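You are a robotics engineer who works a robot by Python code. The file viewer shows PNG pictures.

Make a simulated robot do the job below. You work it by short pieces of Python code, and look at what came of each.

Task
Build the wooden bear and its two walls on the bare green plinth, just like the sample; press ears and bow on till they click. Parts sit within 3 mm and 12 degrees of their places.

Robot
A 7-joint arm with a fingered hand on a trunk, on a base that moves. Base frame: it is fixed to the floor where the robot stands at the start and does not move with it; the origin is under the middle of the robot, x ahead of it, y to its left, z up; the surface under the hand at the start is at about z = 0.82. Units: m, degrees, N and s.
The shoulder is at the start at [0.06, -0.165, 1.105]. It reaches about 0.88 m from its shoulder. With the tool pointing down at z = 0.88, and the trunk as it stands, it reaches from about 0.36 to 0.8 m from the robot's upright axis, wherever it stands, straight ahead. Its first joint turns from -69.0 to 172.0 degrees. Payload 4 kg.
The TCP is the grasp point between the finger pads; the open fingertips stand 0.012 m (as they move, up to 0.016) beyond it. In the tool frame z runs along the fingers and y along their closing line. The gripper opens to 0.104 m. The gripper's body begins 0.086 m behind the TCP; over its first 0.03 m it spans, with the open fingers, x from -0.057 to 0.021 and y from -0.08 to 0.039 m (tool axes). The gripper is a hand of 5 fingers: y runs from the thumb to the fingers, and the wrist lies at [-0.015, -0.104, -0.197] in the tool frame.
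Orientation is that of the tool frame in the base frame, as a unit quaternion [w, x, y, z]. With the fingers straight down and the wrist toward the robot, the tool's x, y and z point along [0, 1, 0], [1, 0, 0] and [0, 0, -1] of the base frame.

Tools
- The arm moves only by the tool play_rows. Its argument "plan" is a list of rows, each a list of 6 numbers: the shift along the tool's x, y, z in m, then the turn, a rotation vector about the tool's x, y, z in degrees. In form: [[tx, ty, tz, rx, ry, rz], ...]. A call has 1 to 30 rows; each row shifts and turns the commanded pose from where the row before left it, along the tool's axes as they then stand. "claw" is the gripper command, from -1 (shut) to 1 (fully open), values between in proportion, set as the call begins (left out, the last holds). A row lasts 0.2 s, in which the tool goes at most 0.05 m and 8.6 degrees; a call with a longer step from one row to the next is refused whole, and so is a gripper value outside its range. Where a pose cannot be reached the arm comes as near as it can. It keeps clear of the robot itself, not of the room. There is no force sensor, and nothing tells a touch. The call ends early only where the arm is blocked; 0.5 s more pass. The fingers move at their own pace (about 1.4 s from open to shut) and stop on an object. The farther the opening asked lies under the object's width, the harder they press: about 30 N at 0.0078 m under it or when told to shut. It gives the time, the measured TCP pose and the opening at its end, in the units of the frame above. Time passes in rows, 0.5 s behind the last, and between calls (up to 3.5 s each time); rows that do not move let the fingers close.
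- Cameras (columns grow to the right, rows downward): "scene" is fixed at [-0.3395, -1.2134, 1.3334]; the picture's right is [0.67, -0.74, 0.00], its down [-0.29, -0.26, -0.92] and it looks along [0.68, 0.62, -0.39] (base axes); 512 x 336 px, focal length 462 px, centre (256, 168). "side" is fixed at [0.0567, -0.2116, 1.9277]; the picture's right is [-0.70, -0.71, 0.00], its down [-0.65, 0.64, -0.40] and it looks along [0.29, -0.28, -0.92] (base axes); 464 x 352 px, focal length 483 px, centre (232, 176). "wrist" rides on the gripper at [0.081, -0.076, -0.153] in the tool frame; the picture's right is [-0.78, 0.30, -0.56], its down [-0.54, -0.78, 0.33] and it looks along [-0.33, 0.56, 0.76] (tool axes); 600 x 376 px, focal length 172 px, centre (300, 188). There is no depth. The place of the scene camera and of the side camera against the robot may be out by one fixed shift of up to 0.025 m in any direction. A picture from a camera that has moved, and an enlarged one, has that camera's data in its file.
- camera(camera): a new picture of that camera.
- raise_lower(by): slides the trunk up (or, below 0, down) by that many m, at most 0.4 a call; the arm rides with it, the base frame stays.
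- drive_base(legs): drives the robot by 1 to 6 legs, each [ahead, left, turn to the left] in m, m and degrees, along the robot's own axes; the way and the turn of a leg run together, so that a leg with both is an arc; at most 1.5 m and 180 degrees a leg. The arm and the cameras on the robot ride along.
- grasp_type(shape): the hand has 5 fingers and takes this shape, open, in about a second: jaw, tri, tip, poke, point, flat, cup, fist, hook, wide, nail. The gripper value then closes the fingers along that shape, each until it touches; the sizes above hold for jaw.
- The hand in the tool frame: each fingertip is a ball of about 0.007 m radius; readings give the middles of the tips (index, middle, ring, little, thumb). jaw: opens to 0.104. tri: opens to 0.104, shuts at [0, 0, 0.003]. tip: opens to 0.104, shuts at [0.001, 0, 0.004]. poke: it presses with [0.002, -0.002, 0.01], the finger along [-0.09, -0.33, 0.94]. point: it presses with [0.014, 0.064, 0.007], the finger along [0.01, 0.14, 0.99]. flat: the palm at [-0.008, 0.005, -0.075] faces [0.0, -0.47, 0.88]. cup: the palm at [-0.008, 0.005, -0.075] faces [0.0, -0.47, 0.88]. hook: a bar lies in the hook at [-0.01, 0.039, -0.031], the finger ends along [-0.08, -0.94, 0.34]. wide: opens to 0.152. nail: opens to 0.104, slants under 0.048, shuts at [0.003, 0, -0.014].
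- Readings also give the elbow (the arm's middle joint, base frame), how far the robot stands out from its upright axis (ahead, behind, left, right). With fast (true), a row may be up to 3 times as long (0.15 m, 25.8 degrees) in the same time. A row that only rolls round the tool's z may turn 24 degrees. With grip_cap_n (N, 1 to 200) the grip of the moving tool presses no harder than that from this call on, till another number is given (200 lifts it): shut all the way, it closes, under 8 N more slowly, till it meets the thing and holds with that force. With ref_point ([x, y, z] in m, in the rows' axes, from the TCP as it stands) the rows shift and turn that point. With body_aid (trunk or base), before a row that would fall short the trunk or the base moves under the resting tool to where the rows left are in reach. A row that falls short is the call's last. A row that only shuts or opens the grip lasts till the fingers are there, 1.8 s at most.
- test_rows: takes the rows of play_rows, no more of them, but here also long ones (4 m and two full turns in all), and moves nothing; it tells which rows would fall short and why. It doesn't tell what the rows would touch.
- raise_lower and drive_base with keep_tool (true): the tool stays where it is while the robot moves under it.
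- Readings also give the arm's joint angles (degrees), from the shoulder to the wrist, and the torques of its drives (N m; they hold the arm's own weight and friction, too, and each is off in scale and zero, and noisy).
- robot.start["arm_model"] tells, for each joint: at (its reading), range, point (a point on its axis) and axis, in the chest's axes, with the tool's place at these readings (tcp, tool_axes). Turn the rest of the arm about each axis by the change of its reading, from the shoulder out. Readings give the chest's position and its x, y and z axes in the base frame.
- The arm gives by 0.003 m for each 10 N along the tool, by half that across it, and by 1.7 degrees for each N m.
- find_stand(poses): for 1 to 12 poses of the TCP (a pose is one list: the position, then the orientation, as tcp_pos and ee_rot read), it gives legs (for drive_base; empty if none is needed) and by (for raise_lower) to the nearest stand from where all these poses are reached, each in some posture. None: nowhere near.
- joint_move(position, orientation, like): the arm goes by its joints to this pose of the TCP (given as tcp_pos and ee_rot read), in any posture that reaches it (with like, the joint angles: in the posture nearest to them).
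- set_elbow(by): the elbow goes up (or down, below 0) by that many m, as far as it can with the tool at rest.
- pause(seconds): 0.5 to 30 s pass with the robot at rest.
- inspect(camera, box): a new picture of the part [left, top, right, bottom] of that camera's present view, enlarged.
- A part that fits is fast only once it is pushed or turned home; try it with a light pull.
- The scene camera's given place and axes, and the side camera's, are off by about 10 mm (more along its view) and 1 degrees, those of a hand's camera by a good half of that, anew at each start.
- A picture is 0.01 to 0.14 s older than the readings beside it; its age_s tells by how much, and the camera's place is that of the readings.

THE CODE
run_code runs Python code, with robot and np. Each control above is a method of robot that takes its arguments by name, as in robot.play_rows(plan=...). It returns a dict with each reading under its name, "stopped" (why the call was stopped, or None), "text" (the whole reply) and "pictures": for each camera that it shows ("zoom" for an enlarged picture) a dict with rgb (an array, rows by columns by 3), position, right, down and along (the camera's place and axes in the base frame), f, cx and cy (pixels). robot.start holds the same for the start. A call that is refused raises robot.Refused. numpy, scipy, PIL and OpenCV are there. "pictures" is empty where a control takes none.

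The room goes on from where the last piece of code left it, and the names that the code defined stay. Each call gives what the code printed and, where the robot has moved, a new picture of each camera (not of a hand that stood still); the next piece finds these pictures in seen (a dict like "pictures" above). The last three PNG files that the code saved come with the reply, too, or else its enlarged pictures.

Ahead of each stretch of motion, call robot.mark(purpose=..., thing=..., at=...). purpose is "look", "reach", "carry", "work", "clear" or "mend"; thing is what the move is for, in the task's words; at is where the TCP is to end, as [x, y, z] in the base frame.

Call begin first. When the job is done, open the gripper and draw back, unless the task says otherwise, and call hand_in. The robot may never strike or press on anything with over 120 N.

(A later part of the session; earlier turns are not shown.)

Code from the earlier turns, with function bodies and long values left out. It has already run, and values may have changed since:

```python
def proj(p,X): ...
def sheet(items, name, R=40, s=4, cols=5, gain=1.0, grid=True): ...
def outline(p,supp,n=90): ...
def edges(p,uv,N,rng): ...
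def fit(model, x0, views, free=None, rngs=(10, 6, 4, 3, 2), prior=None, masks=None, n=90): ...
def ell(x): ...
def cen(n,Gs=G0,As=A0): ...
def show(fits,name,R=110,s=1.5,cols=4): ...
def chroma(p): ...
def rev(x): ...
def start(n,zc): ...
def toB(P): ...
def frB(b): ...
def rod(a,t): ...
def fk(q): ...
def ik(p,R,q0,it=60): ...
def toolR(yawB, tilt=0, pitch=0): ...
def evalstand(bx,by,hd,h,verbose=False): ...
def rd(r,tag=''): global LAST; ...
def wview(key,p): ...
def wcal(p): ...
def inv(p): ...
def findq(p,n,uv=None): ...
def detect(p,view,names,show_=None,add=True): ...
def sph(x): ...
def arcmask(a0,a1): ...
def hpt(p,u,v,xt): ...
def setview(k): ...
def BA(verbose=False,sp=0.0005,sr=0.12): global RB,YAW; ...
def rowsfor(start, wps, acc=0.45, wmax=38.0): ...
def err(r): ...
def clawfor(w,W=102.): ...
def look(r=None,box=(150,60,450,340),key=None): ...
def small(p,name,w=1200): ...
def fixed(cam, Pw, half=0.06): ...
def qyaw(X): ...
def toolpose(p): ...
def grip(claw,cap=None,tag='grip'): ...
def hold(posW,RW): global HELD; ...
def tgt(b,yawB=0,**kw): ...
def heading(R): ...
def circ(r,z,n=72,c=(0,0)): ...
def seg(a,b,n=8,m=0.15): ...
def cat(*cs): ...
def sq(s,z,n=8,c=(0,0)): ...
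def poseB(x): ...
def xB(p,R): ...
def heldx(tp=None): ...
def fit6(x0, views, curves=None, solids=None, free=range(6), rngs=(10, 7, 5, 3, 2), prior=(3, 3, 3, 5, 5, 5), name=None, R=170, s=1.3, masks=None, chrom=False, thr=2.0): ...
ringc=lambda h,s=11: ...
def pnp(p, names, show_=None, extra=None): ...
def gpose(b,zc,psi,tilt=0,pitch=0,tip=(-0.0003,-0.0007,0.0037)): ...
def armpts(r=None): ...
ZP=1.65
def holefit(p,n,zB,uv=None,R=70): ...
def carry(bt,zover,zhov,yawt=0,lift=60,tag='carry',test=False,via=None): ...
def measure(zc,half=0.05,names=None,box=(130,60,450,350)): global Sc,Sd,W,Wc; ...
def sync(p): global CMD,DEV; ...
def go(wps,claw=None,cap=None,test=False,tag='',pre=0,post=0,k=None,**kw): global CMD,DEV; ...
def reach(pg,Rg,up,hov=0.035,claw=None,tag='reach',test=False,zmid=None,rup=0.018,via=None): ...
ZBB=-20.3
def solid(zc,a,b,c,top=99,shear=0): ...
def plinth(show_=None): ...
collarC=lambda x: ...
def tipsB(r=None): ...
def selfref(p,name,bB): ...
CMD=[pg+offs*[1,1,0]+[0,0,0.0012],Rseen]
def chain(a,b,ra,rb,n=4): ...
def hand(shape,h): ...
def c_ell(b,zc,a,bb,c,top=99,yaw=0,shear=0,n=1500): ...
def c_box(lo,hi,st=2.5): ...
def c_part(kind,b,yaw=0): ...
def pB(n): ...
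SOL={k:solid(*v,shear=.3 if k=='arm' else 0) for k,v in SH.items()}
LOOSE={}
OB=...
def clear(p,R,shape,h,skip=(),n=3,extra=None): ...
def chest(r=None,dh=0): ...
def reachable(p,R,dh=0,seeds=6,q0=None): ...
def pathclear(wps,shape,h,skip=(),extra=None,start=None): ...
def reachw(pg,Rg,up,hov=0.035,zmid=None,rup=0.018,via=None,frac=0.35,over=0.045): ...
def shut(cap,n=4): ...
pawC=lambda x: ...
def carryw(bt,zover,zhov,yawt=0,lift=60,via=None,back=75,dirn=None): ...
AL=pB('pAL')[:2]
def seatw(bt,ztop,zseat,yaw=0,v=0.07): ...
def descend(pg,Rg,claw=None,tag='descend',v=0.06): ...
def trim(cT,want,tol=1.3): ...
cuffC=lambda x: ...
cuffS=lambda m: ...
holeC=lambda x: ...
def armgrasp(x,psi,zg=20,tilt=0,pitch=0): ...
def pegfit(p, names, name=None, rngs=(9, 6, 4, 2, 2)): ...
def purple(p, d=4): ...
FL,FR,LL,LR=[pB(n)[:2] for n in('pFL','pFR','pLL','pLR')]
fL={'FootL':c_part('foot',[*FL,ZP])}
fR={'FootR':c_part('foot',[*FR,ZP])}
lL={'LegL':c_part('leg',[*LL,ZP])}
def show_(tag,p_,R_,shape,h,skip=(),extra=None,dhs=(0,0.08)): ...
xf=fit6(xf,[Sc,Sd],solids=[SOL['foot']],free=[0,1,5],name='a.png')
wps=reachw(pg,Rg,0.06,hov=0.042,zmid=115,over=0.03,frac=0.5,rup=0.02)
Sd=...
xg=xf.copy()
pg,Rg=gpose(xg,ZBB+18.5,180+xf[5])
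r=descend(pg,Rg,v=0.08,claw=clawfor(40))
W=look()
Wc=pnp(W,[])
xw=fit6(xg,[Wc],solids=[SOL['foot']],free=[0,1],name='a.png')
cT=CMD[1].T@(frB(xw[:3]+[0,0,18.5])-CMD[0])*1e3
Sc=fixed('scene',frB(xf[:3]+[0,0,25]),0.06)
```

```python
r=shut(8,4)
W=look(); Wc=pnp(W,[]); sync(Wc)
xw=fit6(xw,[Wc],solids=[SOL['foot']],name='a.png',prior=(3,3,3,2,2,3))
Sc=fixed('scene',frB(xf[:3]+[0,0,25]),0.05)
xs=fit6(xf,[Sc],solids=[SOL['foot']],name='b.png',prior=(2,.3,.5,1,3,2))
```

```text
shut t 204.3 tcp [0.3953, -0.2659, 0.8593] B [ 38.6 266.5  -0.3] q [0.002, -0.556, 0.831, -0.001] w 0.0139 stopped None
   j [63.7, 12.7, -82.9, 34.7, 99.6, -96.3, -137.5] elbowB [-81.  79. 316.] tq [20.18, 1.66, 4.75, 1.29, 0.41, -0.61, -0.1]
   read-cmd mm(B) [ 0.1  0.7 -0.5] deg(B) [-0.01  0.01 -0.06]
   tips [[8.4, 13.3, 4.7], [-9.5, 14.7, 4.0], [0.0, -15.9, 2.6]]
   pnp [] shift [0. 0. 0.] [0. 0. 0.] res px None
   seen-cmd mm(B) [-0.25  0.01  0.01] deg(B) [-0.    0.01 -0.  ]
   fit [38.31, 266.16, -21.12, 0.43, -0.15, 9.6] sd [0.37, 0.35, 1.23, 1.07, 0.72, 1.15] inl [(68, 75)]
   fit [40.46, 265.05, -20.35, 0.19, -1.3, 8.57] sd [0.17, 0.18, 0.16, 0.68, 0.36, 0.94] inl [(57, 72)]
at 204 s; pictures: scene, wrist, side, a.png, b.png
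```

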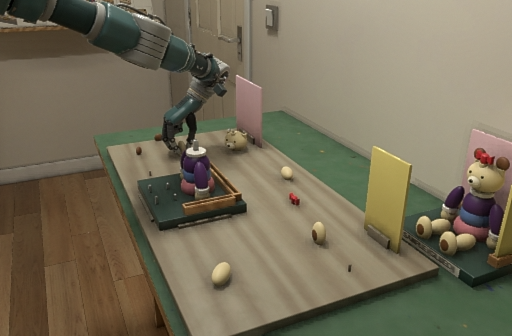

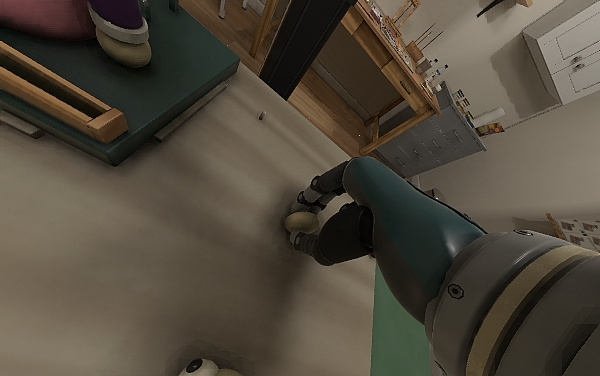

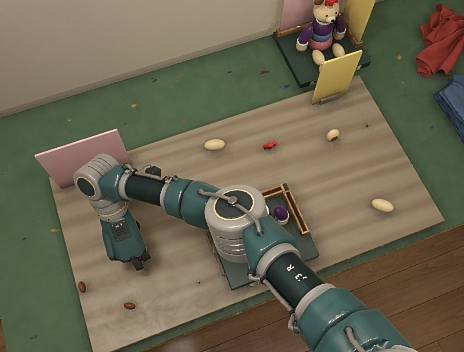

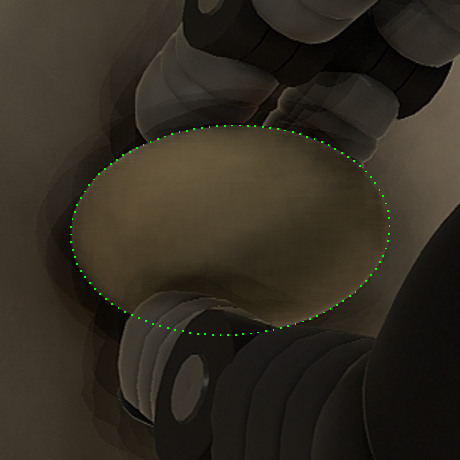

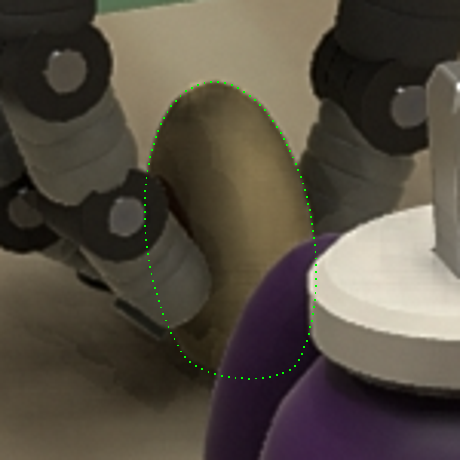

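```python
xw[5]=9.2; hold(*poseB(xw)); OB.pop('footL',None); OB['studFL']=c_box(xf[:3]+[-2.5,-2.5,0],xf[:3]+[2.5,2.5,14])
wps=[dict(p=CMD[0]+[0,0,0.006],v=0.04,r=0.002),dict(p=CMD[0]+[0,0,0.055],r=0.03),tgt([-88,105,46],1,r=0.05),tgt([*FL,38],0,r=0.01),tgt([*FL,28],0,v=0.06)]
pathclear(wps,'tri',15); r=go(wps,test=True)
robot.mark(purpose='carry',thing='foot',at=tgt([*FL,ZP])['p'].round(4).tolist())
r=go(wps,tag='carry footL',post=1)
def meas2(zc,names,half=0.05,name=None,box=(130,60,450,350)):
    global W,Wc,Sc,Sd
    W=look(box=box); ex=pegfit(W,names,name); Wc=pnp(W,[],extra=ex); sync(Wc); x=heldx(); print('   held',x.round(2))
    c=frB(x[:3]+[0,0,zc]); Sc=fixed('scene',c,half); Sd=fixed('side',c,half); return x
xh=meas2(20,['pFR','pLR','pLL','pC'],name='b.png')
x=fit6(xh,[Wc,Sc],solids=[SOL['foot']],name='a.png',prior=(3,3,3,4,4,4)); small(W,'c.png',900)
```

```text
path [('studFL', (3.8, np.float64(0.0))), ('board', (9.2, np.float64(0.0))), ('pFL', (21.2, np.float64(11.0))), ('pLL', (28.5, np.float64(11.0))), ('plinth', (36.4, np.float64(11.0)))]
11 rows: every row is in reach
carry footL (12 rows) t 207.0 tcp [0.1766, -0.4317, 0.9118] B [-98.1  28.5  52.2] q [-0.003, -0.487, 0.873, 0.0] w 0.0135 stopped None
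   j [52.7, 67.1, -81.6, 103.3, 104.1, -83.7, -117.6] elbowB [-151. -223.  375.] tq [10.36, 7.79, 6.94, 1.97, 0.58, -0.41, -0.13]
   read-cmd mm(B) [ 0.9 -1.3  2.8] deg(B) [ 0.03  0.24 -0.12]
   pnp ['pFR', 'pLR', 'pLL'] shift [1.05 0.31 0.56] [-0.05  0.05 -0.04] res px 0.28
   seen-cmd mm(B) [ 1.2  -1.26  2.89] deg(B) [ 0.11  0.22 -0.12]
   held [-97.84  28.83  30.89   0.11   0.22  -0.12]
   fit [-97.4, 28.2, 30.89, 0.61, 0.04, -2.95] sd [0.07, 0.09, 0.08, 0.27, 0.15, 0.34] inl [(68, 72), (61, 86)]
at 207 s; pictures: scene, wrist, side, b.png, a.png, c.png
```

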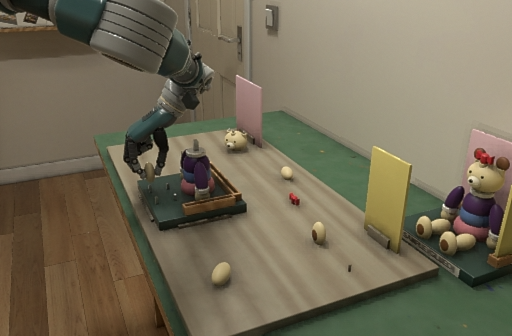

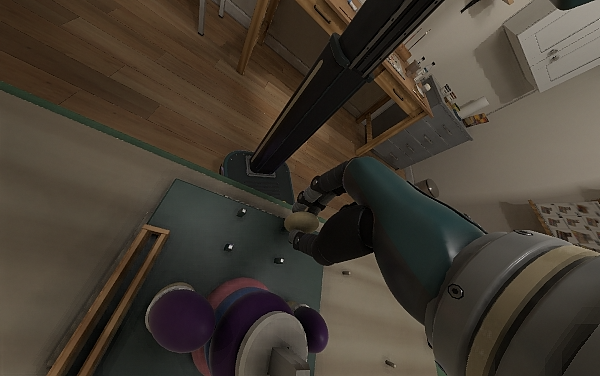

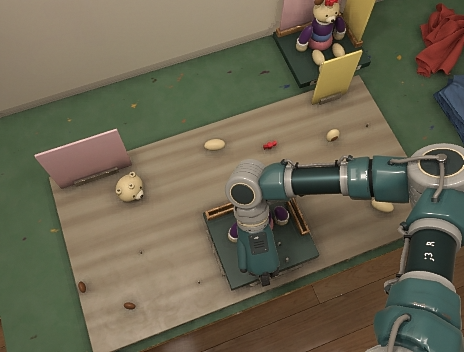

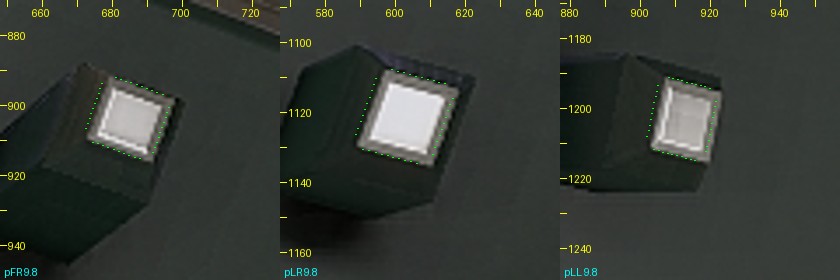

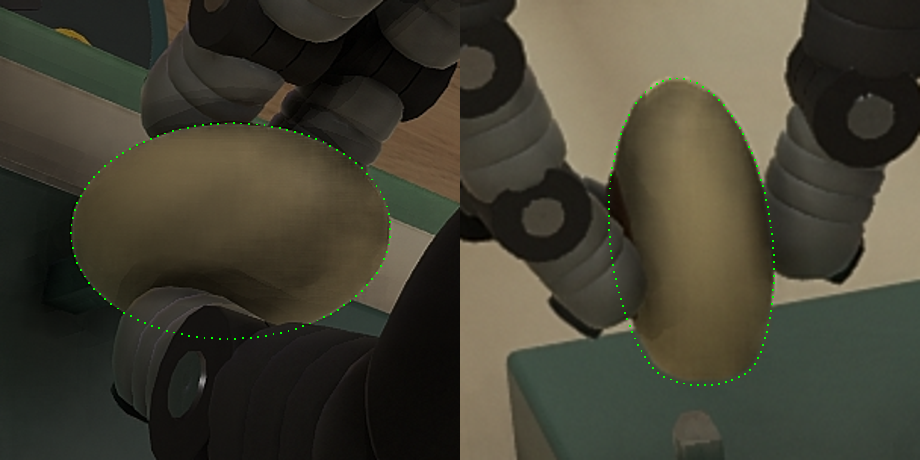

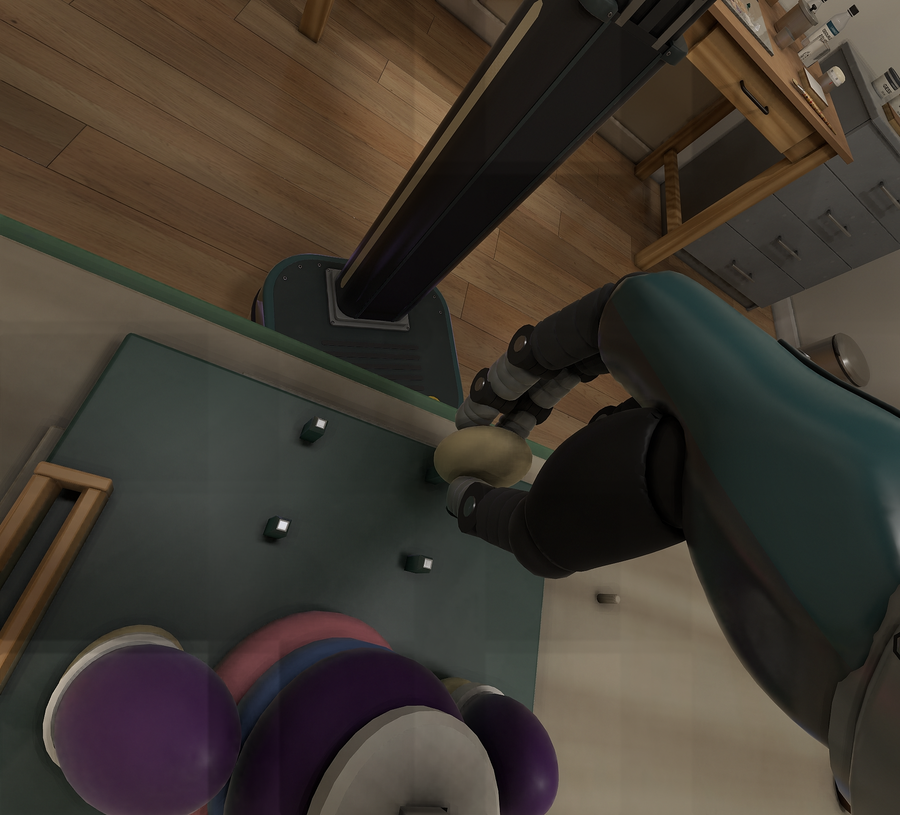

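```python
hold(*poseB(x))
r=go([tgt([*FL,22.6],0,v=0.035)],tag='centre')
xh=meas2(20,['pFR','pLR','pLL'])
x=fit6(xh,[Wc,Sc],solids=[SOL['foot']],name='a.png',prior=(3,3,3,4,4,4))
```

```text
centre (2 rows) t 207.7 tcp [0.1768, -0.4299, 0.9038] B [-98.6  30.2  44.2] q [-0.007, -0.509, 0.861, -0.003] w 0.0135 stopped None
   j [54.2, 65.5, -84.5, 102.6, 102.8, -83.8, -118.8] elbowB [-142. -214.  374.] tq [10.95, 8.4, 7.1, 2.12, 0.58, -0.39, -0.13]
   read-cmd mm(B) [ 0.8 -0.4  0.2] deg(B) [-0.03  0.09 -0.07]
   pnp ['pFR', 'pLR', 'pLL'] shift [ 0.4   0.86 -0.01] [-0.02  0.05 -0.02] res px 0.23
   seen-cmd mm(B) [-0.34  0.05  0.3 ] deg(B) [ 0.01  0.03 -0.01]
   held [-9.931e+01  3.009e+01  2.290e+01  1.000e-02  3.000e-02 -1.000e-02]
   fit [-99.22, 30.11, 23.05, 0.26, 0.02, 0.15] sd [0.07, 0.09, 0.08, 0.28, 0.14, 0.34] inl [(66, 69), (60, 86)]
at 208 s; pictures: scene, wrist, side, a.png
```

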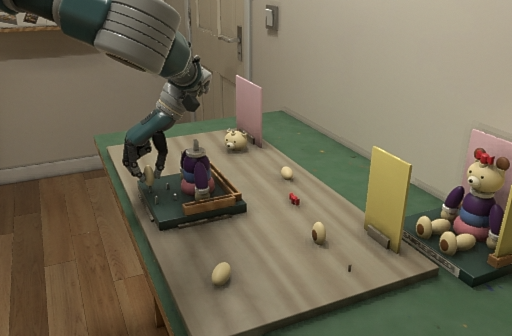

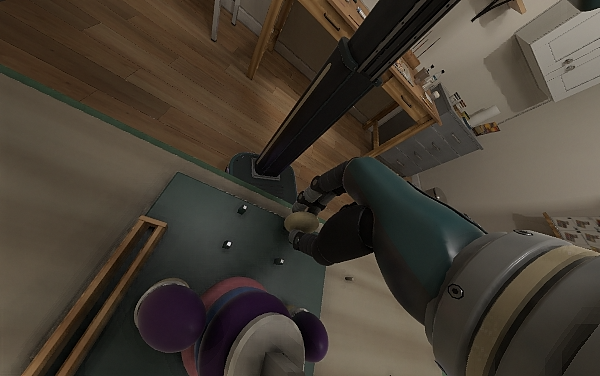

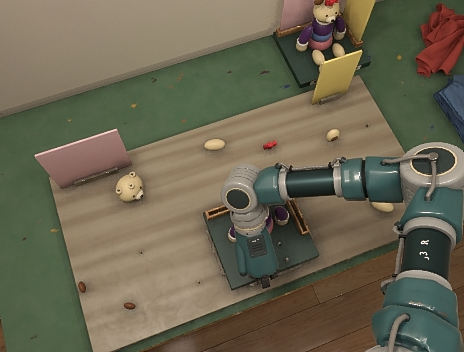

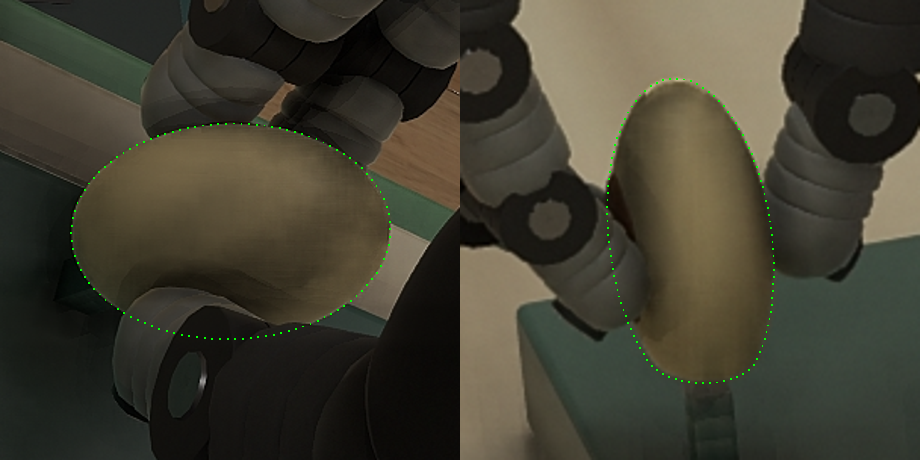

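```python
hold(*poseB(x))
c0=frB(xf[:3]+[0,0,5]); S2=fixed('side',c0,0.03); uv=proj(S2,c0)
sheet([(S2,uv[0],uv[1],'stud',proj(S2,np.array([frB(xf[:3]+[0,0,z]) for z in(0,14)])))],'b.png',R=40,s=5,cols=1)
r=go(seatw(FL,19.8,ZP+0.6,0),tag='seat footL',k=0.2)
xh=meas2(20,['pFR','pLR','pLL'])
x=fit6(xh,[Wc,Sc],solids=[SOL['foot']],name='a.png',prior=(3,3,3,4,4,4),rngs=(6,4,3,2,2))
```

```text
seat footL (5 rows) t 209.8 tcp [0.1754, -0.4286, 0.8816] B [-100.4   30.9   22. ] q [-0.01, -0.508, 0.861, -0.006] w 0.0134 stopped None
   j [52.4, 63.5, -85.1, 99.9, 101.4, -82.4, -119.7] elbowB [-142. -208.  363.] tq [11.96, 6.85, 7.37, 1.62, 0.64, -0.06, -0.26]
   read-cmd mm(B) [-0.9  0.2 -1.5] deg(B) [-0.26  0.   -0.01]
   pnp ['pFR', 'pLR', 'pLL'] shift [0.87 0.01 0.78] [-0.09  0.03  0.1 ] res px 0.69
   seen-cmd mm(B) [-0.18  0.77 -0.45] deg(B) [-0.22 -0.03 -0.07]
   held [-9.914e+01  3.073e+01  1.800e+00 -2.200e-01 -3.000e-02 -7.000e-02]
   fit [-99.29, 30.85, 1.73, -0.59, -0.01, 1.19] sd [0.07, 0.09, 0.09, 0.26, 0.16, 0.3] inl [(71, 75), (65, 82)]
at 210 s; pictures: scene, wrist, side, b.png, a.png
```

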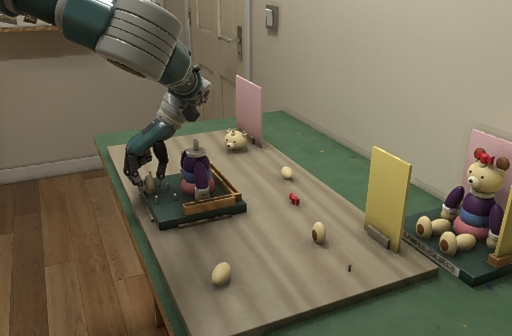

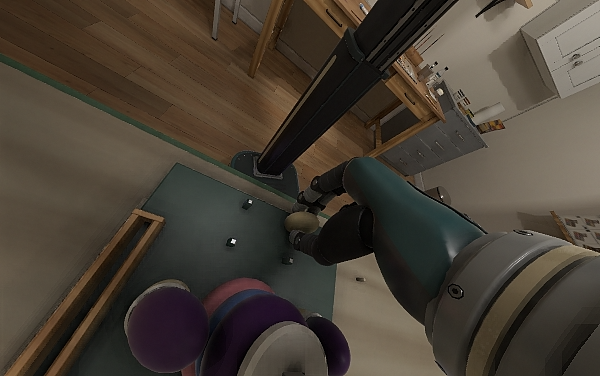

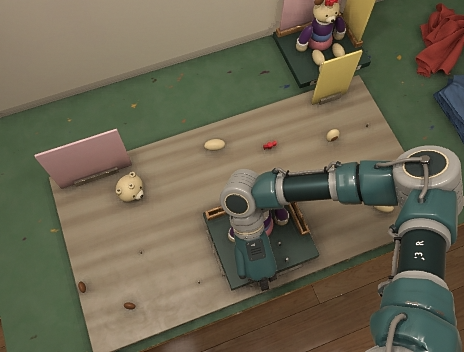

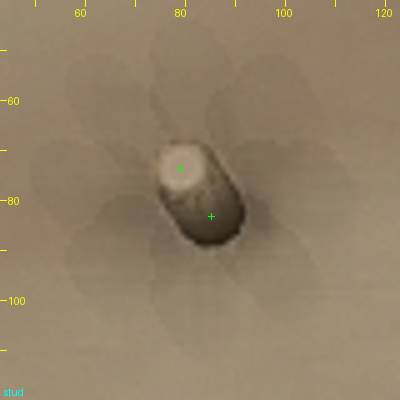

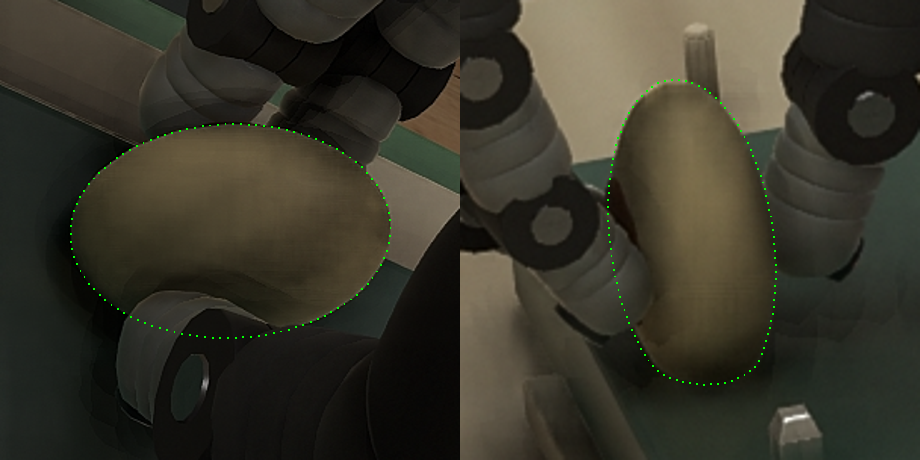

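```python
robot.mark(purpose='clear',thing='foot',at=(CMD[0]+[0,0,0.075]).round(4).tolist())
r=grip(clawfor(35))
print(clear(*CMD,'tri',24,n=2,skip=('pFL',)))
OB.update(fL)
p0_=np.array(r['tcp_pos'])
r=rd(robot.raise_lower(by=0.075),'raise'); CMD[0]=CMD[0]+[0,0,0.075]; err(r); print(r['chest position'],r['trunk travel left (down, up)'])
xf=LOOSE['footR'][1].copy()
Sc=fixed('scene',frB(xf[:3]+[0,0,20]),0.05); Sd=fixed('side',frB(xf[:3]+[0,0,20]),0.05)
xf=fit6(xf,[Sc,Sd],solids=[SOL['foot']],free=[0,1,5],name='a.png')
Sc=fixed('scene',frB([*FL,22]),0.05)
x=fit6([*FL,ZP,0,0,0],[Sc],solids=[SOL['foot']],name='b.png',prior=(1,.5,2,1,2,4),rngs=(5,3,2,2))
pg,Rg=gpose(xf,ZBB+18.5,xf[5])
wps=[dict(p=frB([-90,-80,110]),R=toolR(130),r=0.06),dict(p=frB([40,-220,105]),R=toolR(50),r=0.06),dict(p=pg+[0,0,0.075],R=Rg,r=0.03),dict(p=pg+[0,0,0.042],v=0.1)]
pathclear(wps,'tri',24); r=go(wps,test=True)
```

```text
grip t 211.5 tcp [0.1767, -0.4286, 0.8827] B [-99.2  31.4  23.1] q [-0.009, -0.508, 0.861, -0.005] w 0.0335 stopped None
   j [52.4, 63.5, -85.1, 99.9, 101.4, -82.3, -119.7] elbowB [-140. -208.  364.] tq [11.28, 8.17, 6.99, 2.07, 0.63, -0.49, -0.11]
   read-cmd mm(B) [ 0.5 -0.1  0.1] deg(B) [0.12 0.06 0.05]
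   tips [[8.8, 24.1, 3.9], [-7.9, 24.8, 4.2], [-25.6, -7.2, -54.7], [-36.9, -9.2, -63.0], [-0.1, -26.6, 3.5]]
[(5.3, 'pLL', [0, -24, 3]), (10.5, 'plinth', [0, -24, 3])]
raise t 212.9 tcp [0.1767, -0.4279, 0.955] B [-99.5  32.   95.4] q [-0.009, -0.509, 0.861, -0.006] w 0.0335 stopped None
   j [52.8, 63.5, -85.7, 99.8, 101.6, -82.1, -119.8] elbowB [-140. -204.  438.] tq [11.93, 8.37, 6.88, 2.21, 0.68, -0.59, -0.07]
   read-cmd mm(B) [ 0.2  0.6 -2.6] deg(B) [ 0.05 -0.03  0.15]
[-0.1476, -0.1772, 1.3995] [-0.895, 0.015]
   fit [149.33, -265.06, -20.3, 0.0, 0.0, -0.31] sd [0.03, 0.05, 0.38] inl [(78, 89), (74, 82)]
   fit [-99.0, 30.07, 2.5, 2.59, -0.22, 0.14] sd [0.15, 0.3, 0.36, 1.49, 0.32, 1.24] inl [(77, 87)]
   path [('footR', (20.2, np.float64(26.0))), ('body', (38.3, np.float64(2.4))), ('FootL', (47.7, np.float64(0.0))), ('pC', (48.9, np.float64(2.7))), ('ArmL', (52.0, np.float64(0.0)))]
26 rows: every row is in reach
at 213 s; pictures: scene, wrist, side, a.png, b.png
```

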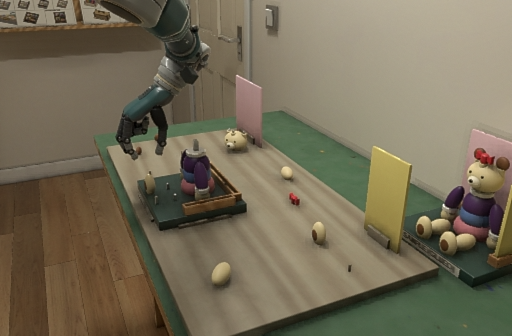

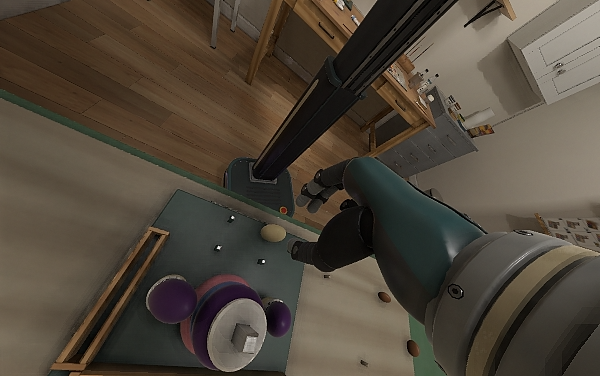

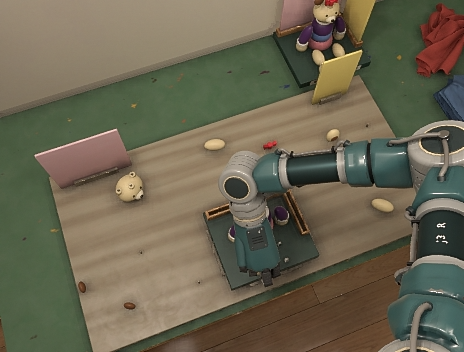

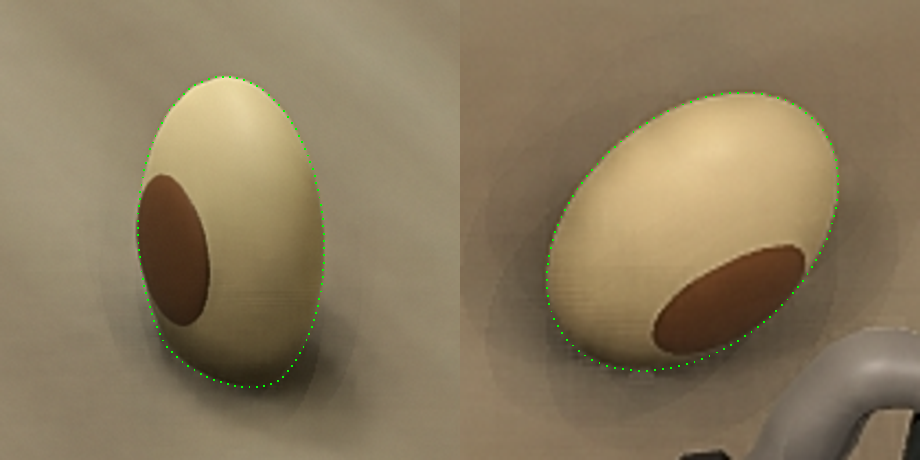

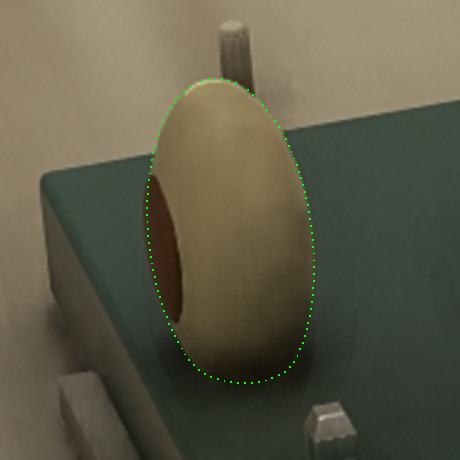

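```python
CMD[0]=CMD[0]+[0,0,-0.002]
robot.mark(purpose='reach',thing='foot',at=pg.round(4).tolist())
r=go(wps,tag='to footR',claw=clawfor(40))
W=look(); Wc=pnp(W,[]); sync(Wc)
xw=fit6(xf,[Wc],solids=[SOL['foot']],free=[0,1],name='a.png')
Sc=fixed('scene',frB([-50,40,40]),0.09); Sd=fixed('side',frB([-50,40,40]),0.09)
x=fit6([*FL,ZP,0,0,0],[Sc,Sd],solids=[SOL['foot']],name='b.png',prior=(1,1,2,2,2,4),rngs=(5,3,2,2))
x=fit6([*AL,34.65,0,0,180],[Sd],solids=[SOL['arm']],name='c.png',prior=(.5,.5,1,1,1,5),rngs=(4,3,2,2))
```

```text
to footR (26 rows) t 220.7 tcp [0.2921, -0.7987, 0.9043] B [ 151.4 -264.4   44.7] q [-0.001, 0.835, 0.55, 0.0] w 0.0381 stopped None
   j [-1.7, 57.3, -1.8, 59.9, 64.6, -34.3, -3.4] elbowB [-255. -246.  354.] tq [7.12, 19.44, 6.6, 2.91, 0.04, 0.64, -0.11]
   read-cmd mm(B) [1.4 0.4 0.8] deg(B) [0.06 0.1  0.02]
   pnp [] shift [0. 0. 0.] [0. 0. 0.] res px None
   seen-cmd mm(B) [1.35 0.21 0.63] deg(B) [0.14 0.09 0.06]
   fit [149.54, -264.36, -20.3, 0.0, 0.0, -0.31] sd [0.03, 0.04] inl [(66, 85)]
   fit [-99.02, 30.47, 1.73, -0.14, 0.38, 0.21] sd [0.12, 0.25, 0.08, 0.73, 0.3, 0.57] inl [(73, 89), (87, 90)]
   fit [-7.97, 55.76, 36.09, 0.15, -3.26, 191.15] sd [0.29, 0.14, 1.09, 0.34, 1.75, 5.12] inl [(85, 90)]
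at 221 s; pictures: scene, wrist, side, a.png, b.png, c.png
```

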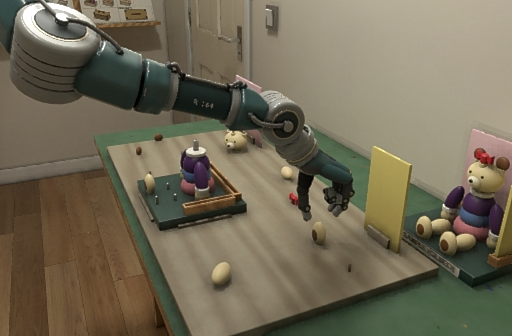

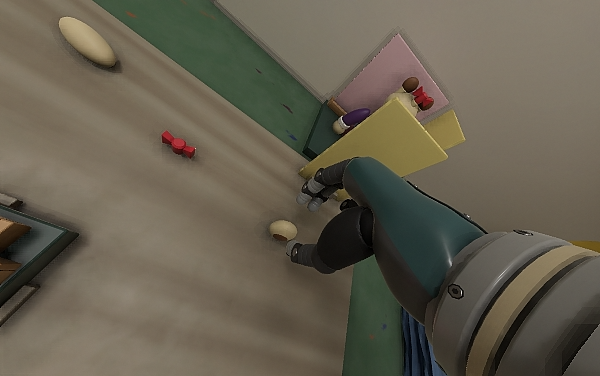

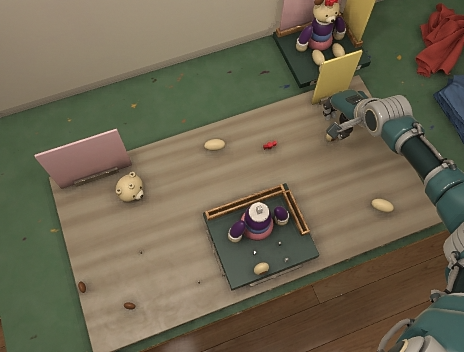

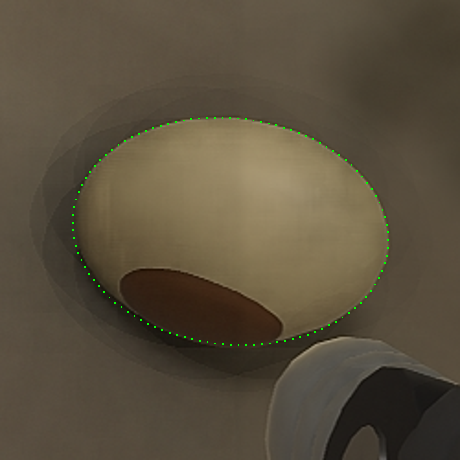

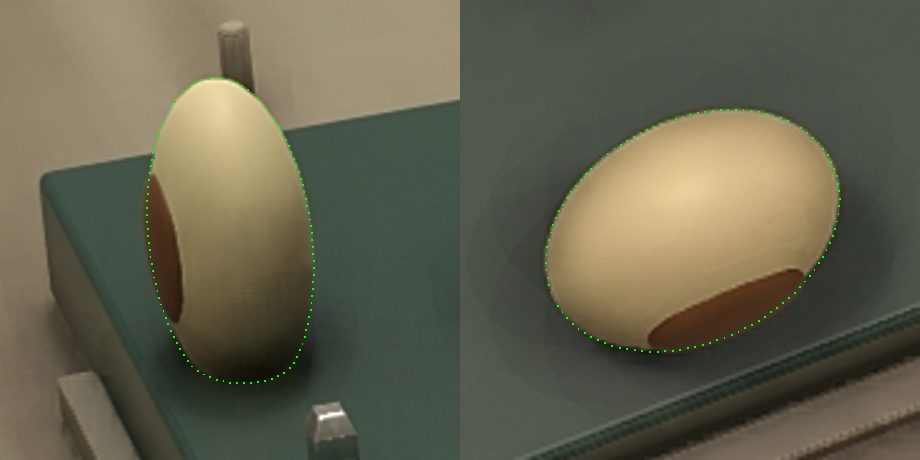

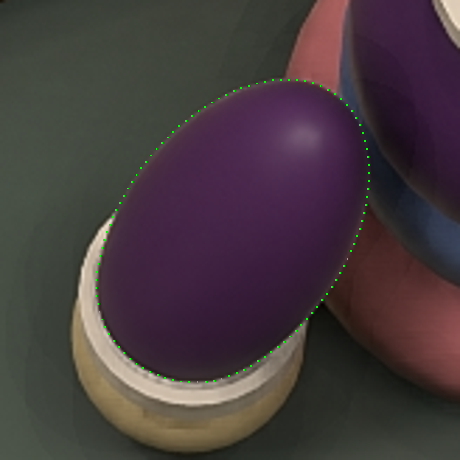

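```python
xg=xf.copy(); xg[:2]=0.6*xw[:2]+0.4*xf[:2]
pg,Rg=gpose(xg,ZBB+18.5,xf[5])
r=descend(pg,Rg,v=0.08)
W=look(); Wc=pnp(W,[]); sync(Wc)
xw=fit6(xg,[Wc],solids=[SOL['foot']],free=[0,1],name='a.png')
cT=CMD[1].T@(frB(xw[:3]+[0,0,18.5])-CMD[0])*1e3; print(cT.round(2)); print((np.array(r['fingertips'])*1e3).round(1)[[0,1,4]])
if np.abs(cT-[-0.3,-0.7,3.7]).max()<2.6:
    r=shut(8,4)
    W=look(); Wc=pnp(W,[]); sync(Wc)
    Sc=fixed('scene',frB(xf[:3]+[0,0,25]),0.05)
    xw=fit6(xw,[Wc],solids=[SOL['foot']],name='a.png',prior=(3,3,1,2,2,4))
    xs=fit6(xf,[Sc],solids=[SOL['foot']],name='b.png',prior=(2,.3,.5,1,3,3))
```

```text
descend (5 rows) t 222.0 tcp [0.2901, -0.7984, 0.8618] B [ 149.4 -264.9    2.2] q [0.002, 0.835, 0.551, -0.002] w 0.0381 stopped None
   j [3.5, 52.4, -4.3, 51.1, 66.0, -30.8, -11.5] elbowB [-244. -223.  334.] tq [7.88, 19.14, 5.95, 3.18, 0.06, 0.79, -0.07]
   read-cmd mm(B) [-0.7 -0.5  0.3] deg(B) [-0.32 -0.06  0.11]
   pnp [] shift [0. 0. 0.] [0. 0. 0.] res px None
   seen-cmd mm(B) [-0.1  -0.42  0.33] deg(B) [-0.31 -0.05  0.14]
   fit [149.29, -264.85, -20.3, 0.0, 0.0, -0.31] sd [0.03, 0.04] inl [(65, 83)]
[-0.07 -0.76  4.03]
[[  8.5  27.4   5.8]
 [ -7.7  27.1   4. ]
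 [  0.5 -28.8   2.8]]
shut t 223.9 tcp [0.2896, -0.7981, 0.8619] B [ 148.9 -264.8    2.3] q [0.002, 0.835, 0.551, -0.002] w 0.0131 stopped None
   j [3.2, 52.4, -4.2, 51.4, 65.9, -30.7, -11.3] elbowB [-246. -223.  334.] tq [8.06, 19.63, 6.43, 2.64, 0.09, 0.73, -0.12]
   read-cmd mm(B) [-1.2 -0.   0.1] deg(B) [-0.01 -0.01 -0.03]
   tips [[9.6, 11.2, 5.4], [-8.8, 15.1, 3.5], [0.0, -16.4, 2.7]]
   pnp [] shift [0. 0. 0.] [0. 0. 0.] res px None
   seen-cmd mm(B) [-0.55  0.14  0.07] deg(B) [ 0.01 -0.02 -0.01]
   fit [149.28, -266.4, -20.33, -0.52, 0.91, 9.45] sd [0.2, 0.2, 0.57, 0.56, 0.4, 0.63] inl [(67, 74)]
   fit [149.48, -265.09, -20.4, 0.07, 1.37, 7.79] sd [0.16, 0.18, 0.19, 0.46, 0.27, 0.64] inl [(62, 70)]
at 224 s; pictures: scene, wrist, side, a.png, b.png
```

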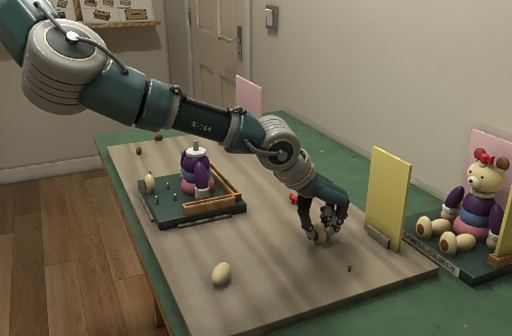

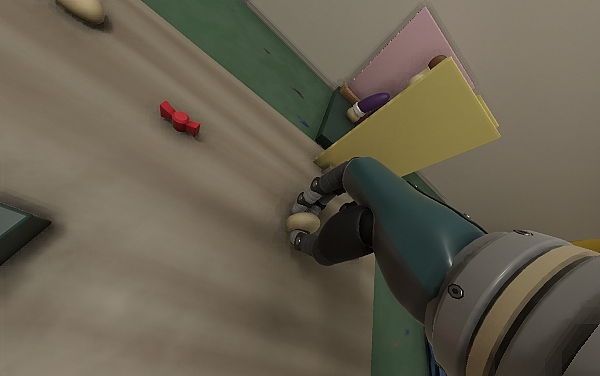

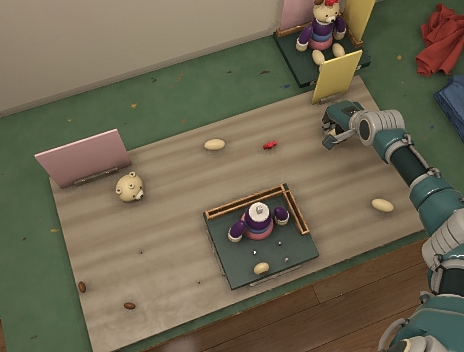

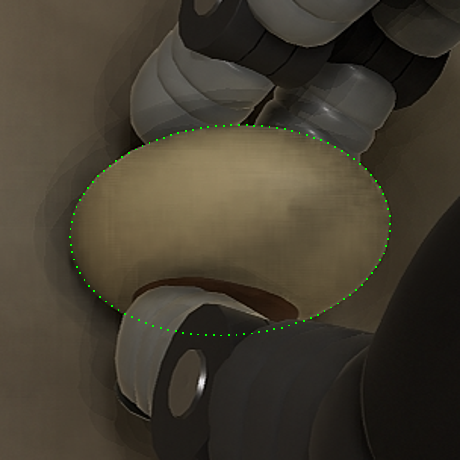

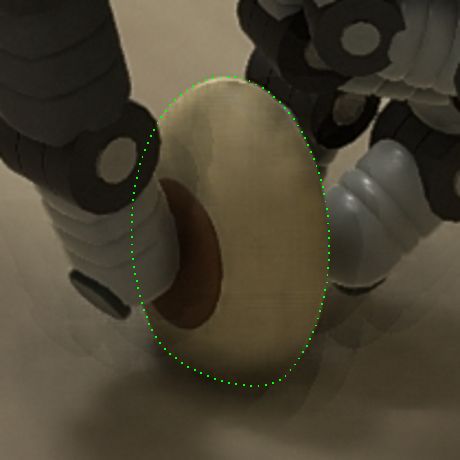

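```python
xw[5]=8.5; hold(*poseB(xw)); OB.pop('footR',None); OB['studFR']=c_box(xf[:3]+[-2.5,-2.5,0],xf[:3]+[2.5,2.5,14])
wps=[dict(p=CMD[0]+[0,0,0.006],v=0.04,r=0.002),dict(p=CMD[0]+[0,0,0.055],r=0.03),tgt([-88,-125,48],1,r=0.06),tgt([*FR,38],0,r=0.01),tgt([*FR,28],0,v=0.06)]
pathclear(wps,'tri',15); r=go(wps,test=True)
t_=tgt([*FR,ZP]); print(clear(t_['p'],t_['R'],'tri',15,skip=('pFR',)),clear(t_['p'],t_['R'],'tri',22,skip=('pFR',)))
robot.mark(purpose='carry',thing='foot',at=t_['p'].round(4).tolist())
if 'every row' in r['text']:
    r=go(wps,tag='carry footR',post=1)
    xh=meas2(20,['pLR','pLL','pC'],name='b.png')
    x=fit6(xh,[Wc,Sc],solids=[SOL['foot']],name='a.png',prior=(3,3,3,4,4,4)); small(W,'c.png',900)
```

```text
path [('studFR', (5.5, np.float64(0.0))), ('board', (11.3, np.float64(0.0))), ('pFR', (22.0, np.float64(13.0))), ('pLR', (29.1, np.float64(13.0))), ('body', (31.4, np.float64(13.0)))]
13 rows: every row is in reach
[(7.4, 'pLR', [9, 29, -7]), (11.5, 'plinth', [0, -15, 3]), (26.9, 'body', [9, 38, -35])] [(3.9, 'pLR', [9, 29, -2]), (11.7, 'plinth', [-9, 22, 4]), (23.3, 'body', [9, 43, -36])]
carry footR (14 rows) t 227.8 tcp [0.1551, -0.4836, 0.9124] B [-97.7 -27.7  52.8] q [0.006, 0.872, 0.49, 0.007] w 0.0127 stopped None
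   j [-37.1, 21.6, 8.0, 124.9, -3.9, -59.0, 45.3] elbowB [-492. -173.  276.] tq [-0.18, 5.92, 3.44, 5.81, -0.51, 0.65, -0.13]
   read-cmd mm(B) [1.2 0.6 2.2] deg(B) [ 0.13 -0.03  0.31]
   pnp ['pLR', 'pLL', 'pC'] shift [ 0.92 -0.58 -0.11] [-0.02  0.13 -0.14] res px 0.68
   seen-cmd mm(B) [ 1.92 -0.58  2.28] deg(B) [-0.07 -0.01  0.35]
   held [-9.704e+01 -3.050e+01  3.029e+01 -7.000e-02 -1.000e-02  3.500e-01]
   fit [-97.91, -30.31, 30.79, -1.07, -0.16, 0.28] sd [0.09, 0.09, 0.07, 0.26, 0.18, 0.33] inl [(71, 74), (52, 81)]
at 228 s; pictures: scene, wrist, side, b.png, a.png, c.png
```

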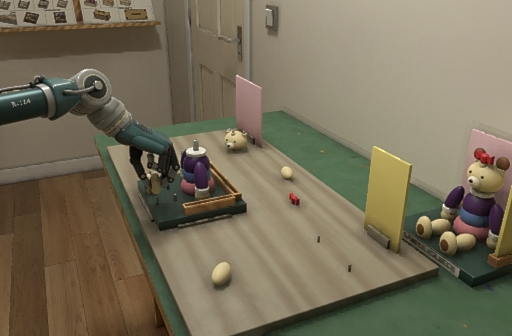

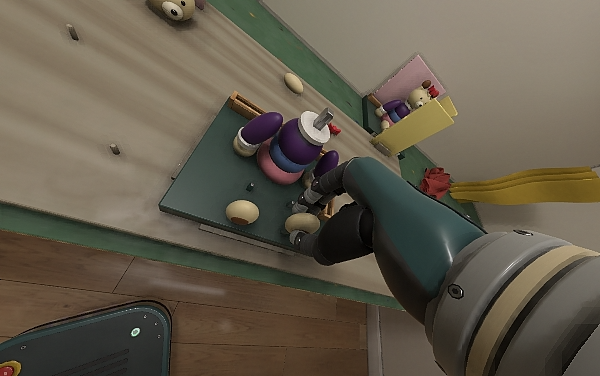

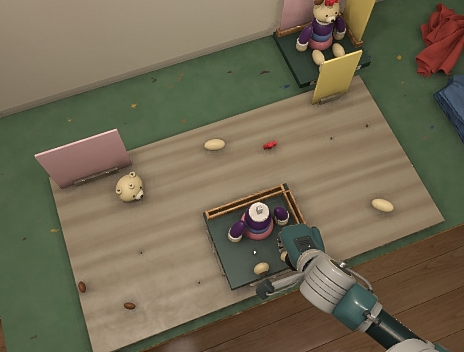

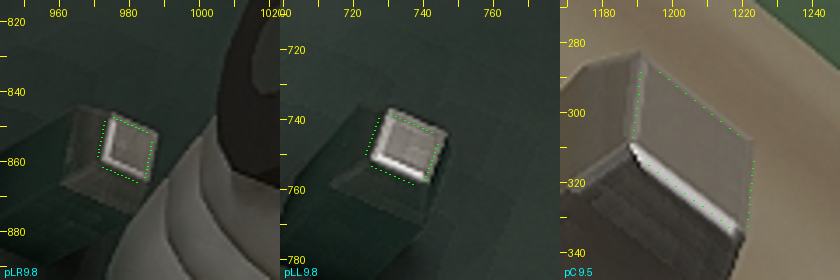

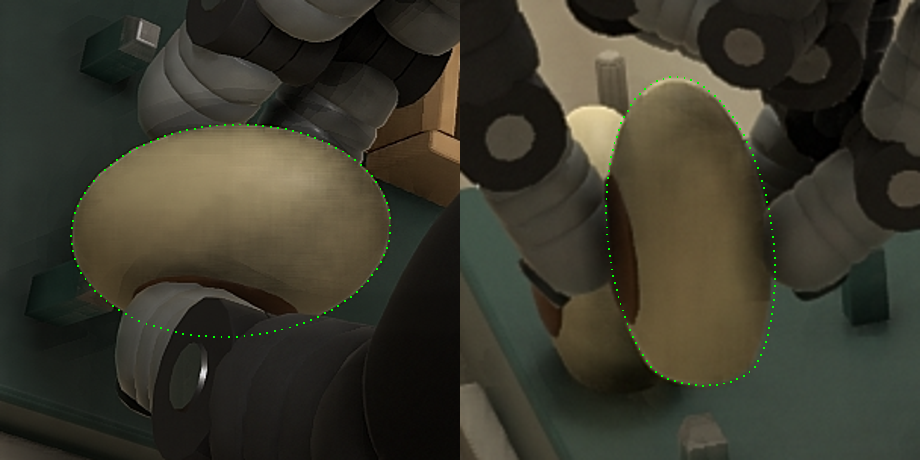

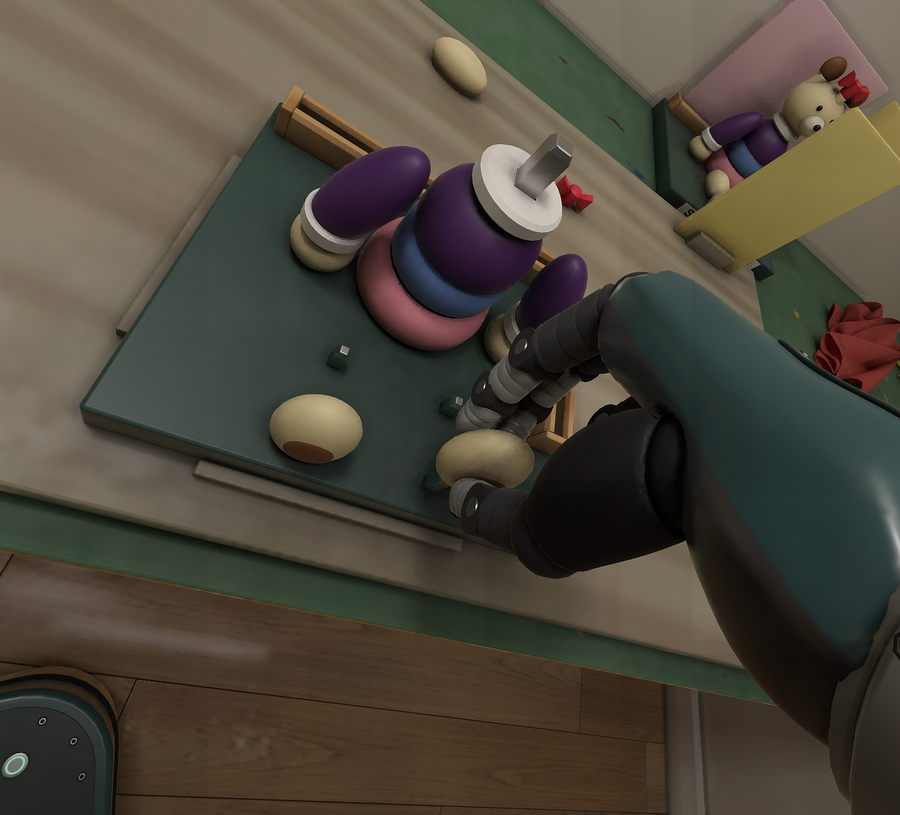

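```python
x[0]-=0.15; hold(*poseB(x))
r=go([tgt([*FR,22.6],0,v=0.035)],tag='centre')
xh=meas2(20,['pLR','pLL'])
x=fit6(xh,[Wc,Sc],solids=[SOL['foot']],name='a.png',prior=(3,3,3,4,4,4))
xs=fit6(x,[Sc],solids=[SOL['foot']],name='b.png',prior=(3,.2,3,.3,2,.5),rngs=(5,3,2,2))
```

```text
centre (2 rows) t 228.5 tcp [0.1545, -0.4838, 0.9059] B [-98.1 -28.1  46.3] q [0.001, 0.874, 0.486, 0.014] w 0.0133 stopped None
   j [-37.2, 21.1, 8.2, 123.7, -3.5, -57.3, 45.7] elbowB [-491. -170.  278.] tq [-0.69, 5.8, 3.86, 6.23, -0.48, 0.66, -0.12]
   read-cmd mm(B) [-0.3  0.8  1.6] deg(B) [ 0.13 -0.21 -0.27]
   pnp ['pLR', 'pLL'] shift [ 0.47 -0.24  0.32] [-0.01  0.01  0.16] res px 0.79
   seen-cmd mm(B) [-0.39  0.16  1.4 ] deg(B) [ 0.13 -0.28 -0.41]
   held [-99.26 -29.68  23.99   0.13  -0.28  -0.41]
   fit [-98.69, -29.59, 23.46, 1.76, -0.53, 0.62] sd [0.07, 0.09, 0.07, 0.25, 0.15, 0.32] inl [(70, 71), (49, 86)]
   fit [-98.69, -29.58, 24.18, 1.78, -0.33, -4.58] sd [0.13, 0.12, 0.1, 0.18, 0.36, 1.71] inl [(72, 86)]
at 229 s; pictures: scene, wrist, side, a.png, b.png
```

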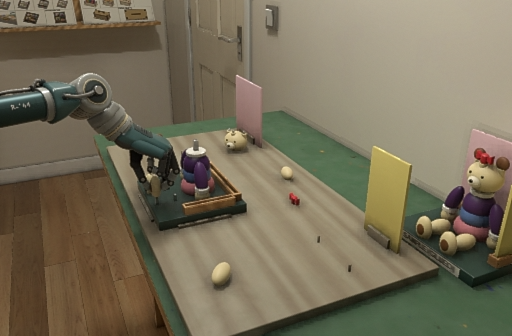

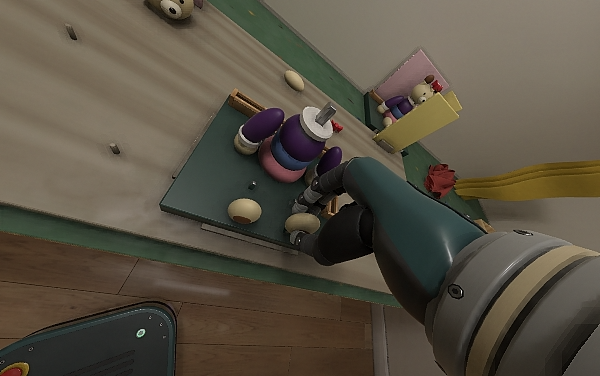

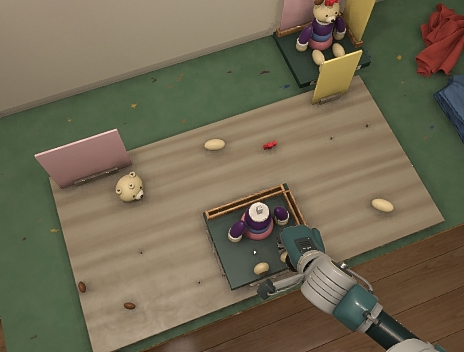

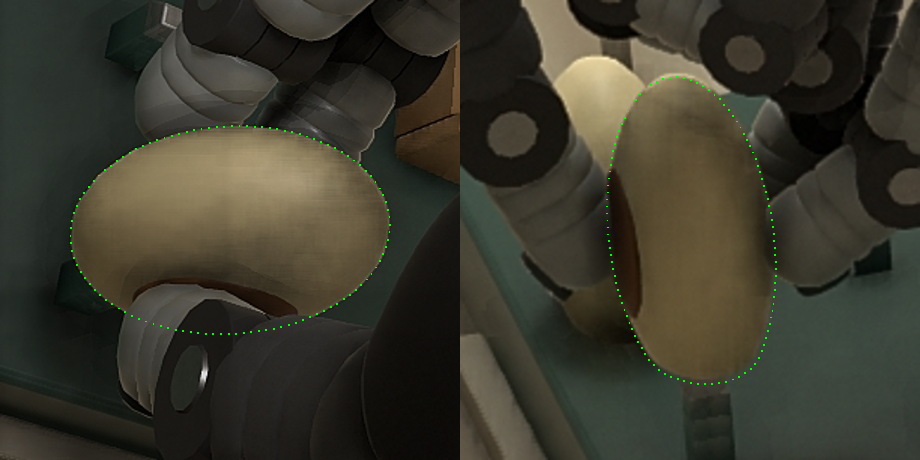

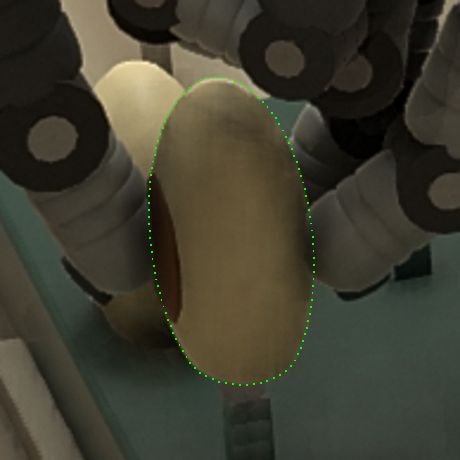

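```python
x=np.array([-98.8,-29.7,23.9,0.7,-0.4,0]); hold(*poseB(x))
r=go(seatw(FR,19.8,ZP+0.6,0),tag='seat footR',k=0.2)
xh=meas2(20,['pLL','pC'])
x=fit6(xh,[Wc,Sc],solids=[SOL['foot']],name='a.png',prior=(3,3,3,4,4,4),rngs=(6,4,3,2,2))
```

```text
seat footR (6 rows) t 230.0 tcp [0.1541, -0.4836, 0.8836] B [-98.6 -28.1  24. ] q [0.0, 0.874, 0.486, 0.007] w 0.0132 stopped None
   j [-36.0, 20.1, 7.0, 120.0, -5.0, -55.3, 45.7] elbowB [-491. -164.  274.] tq [0.47, 5.24, 3.29, 6.18, -0.33, 0.61, -0.03]
   read-cmd mm(B) [-0.4  0.6 -0.4] deg(B) [0.13 0.25 0.15]
   pnp ['pLL', 'pC'] shift [0.12 0.07 0.43] [0.02 0.01 0.01] res px 0.03
   seen-cmd mm(B) [ 0.55 -0.02 -0.16] deg(B) [0.13 0.2  0.19]
   held [-98.49 -29.87   2.09   0.13   0.2    0.19]
   fit [-99.54, -29.18, 2.71, 0.89, 1.15, 1.72] sd [0.08, 0.14, 0.04, 0.35, 0.17, 0.33] inl [(57, 67), (61, 84)]
at 230 s; pictures: scene, wrist, side, a.png
```

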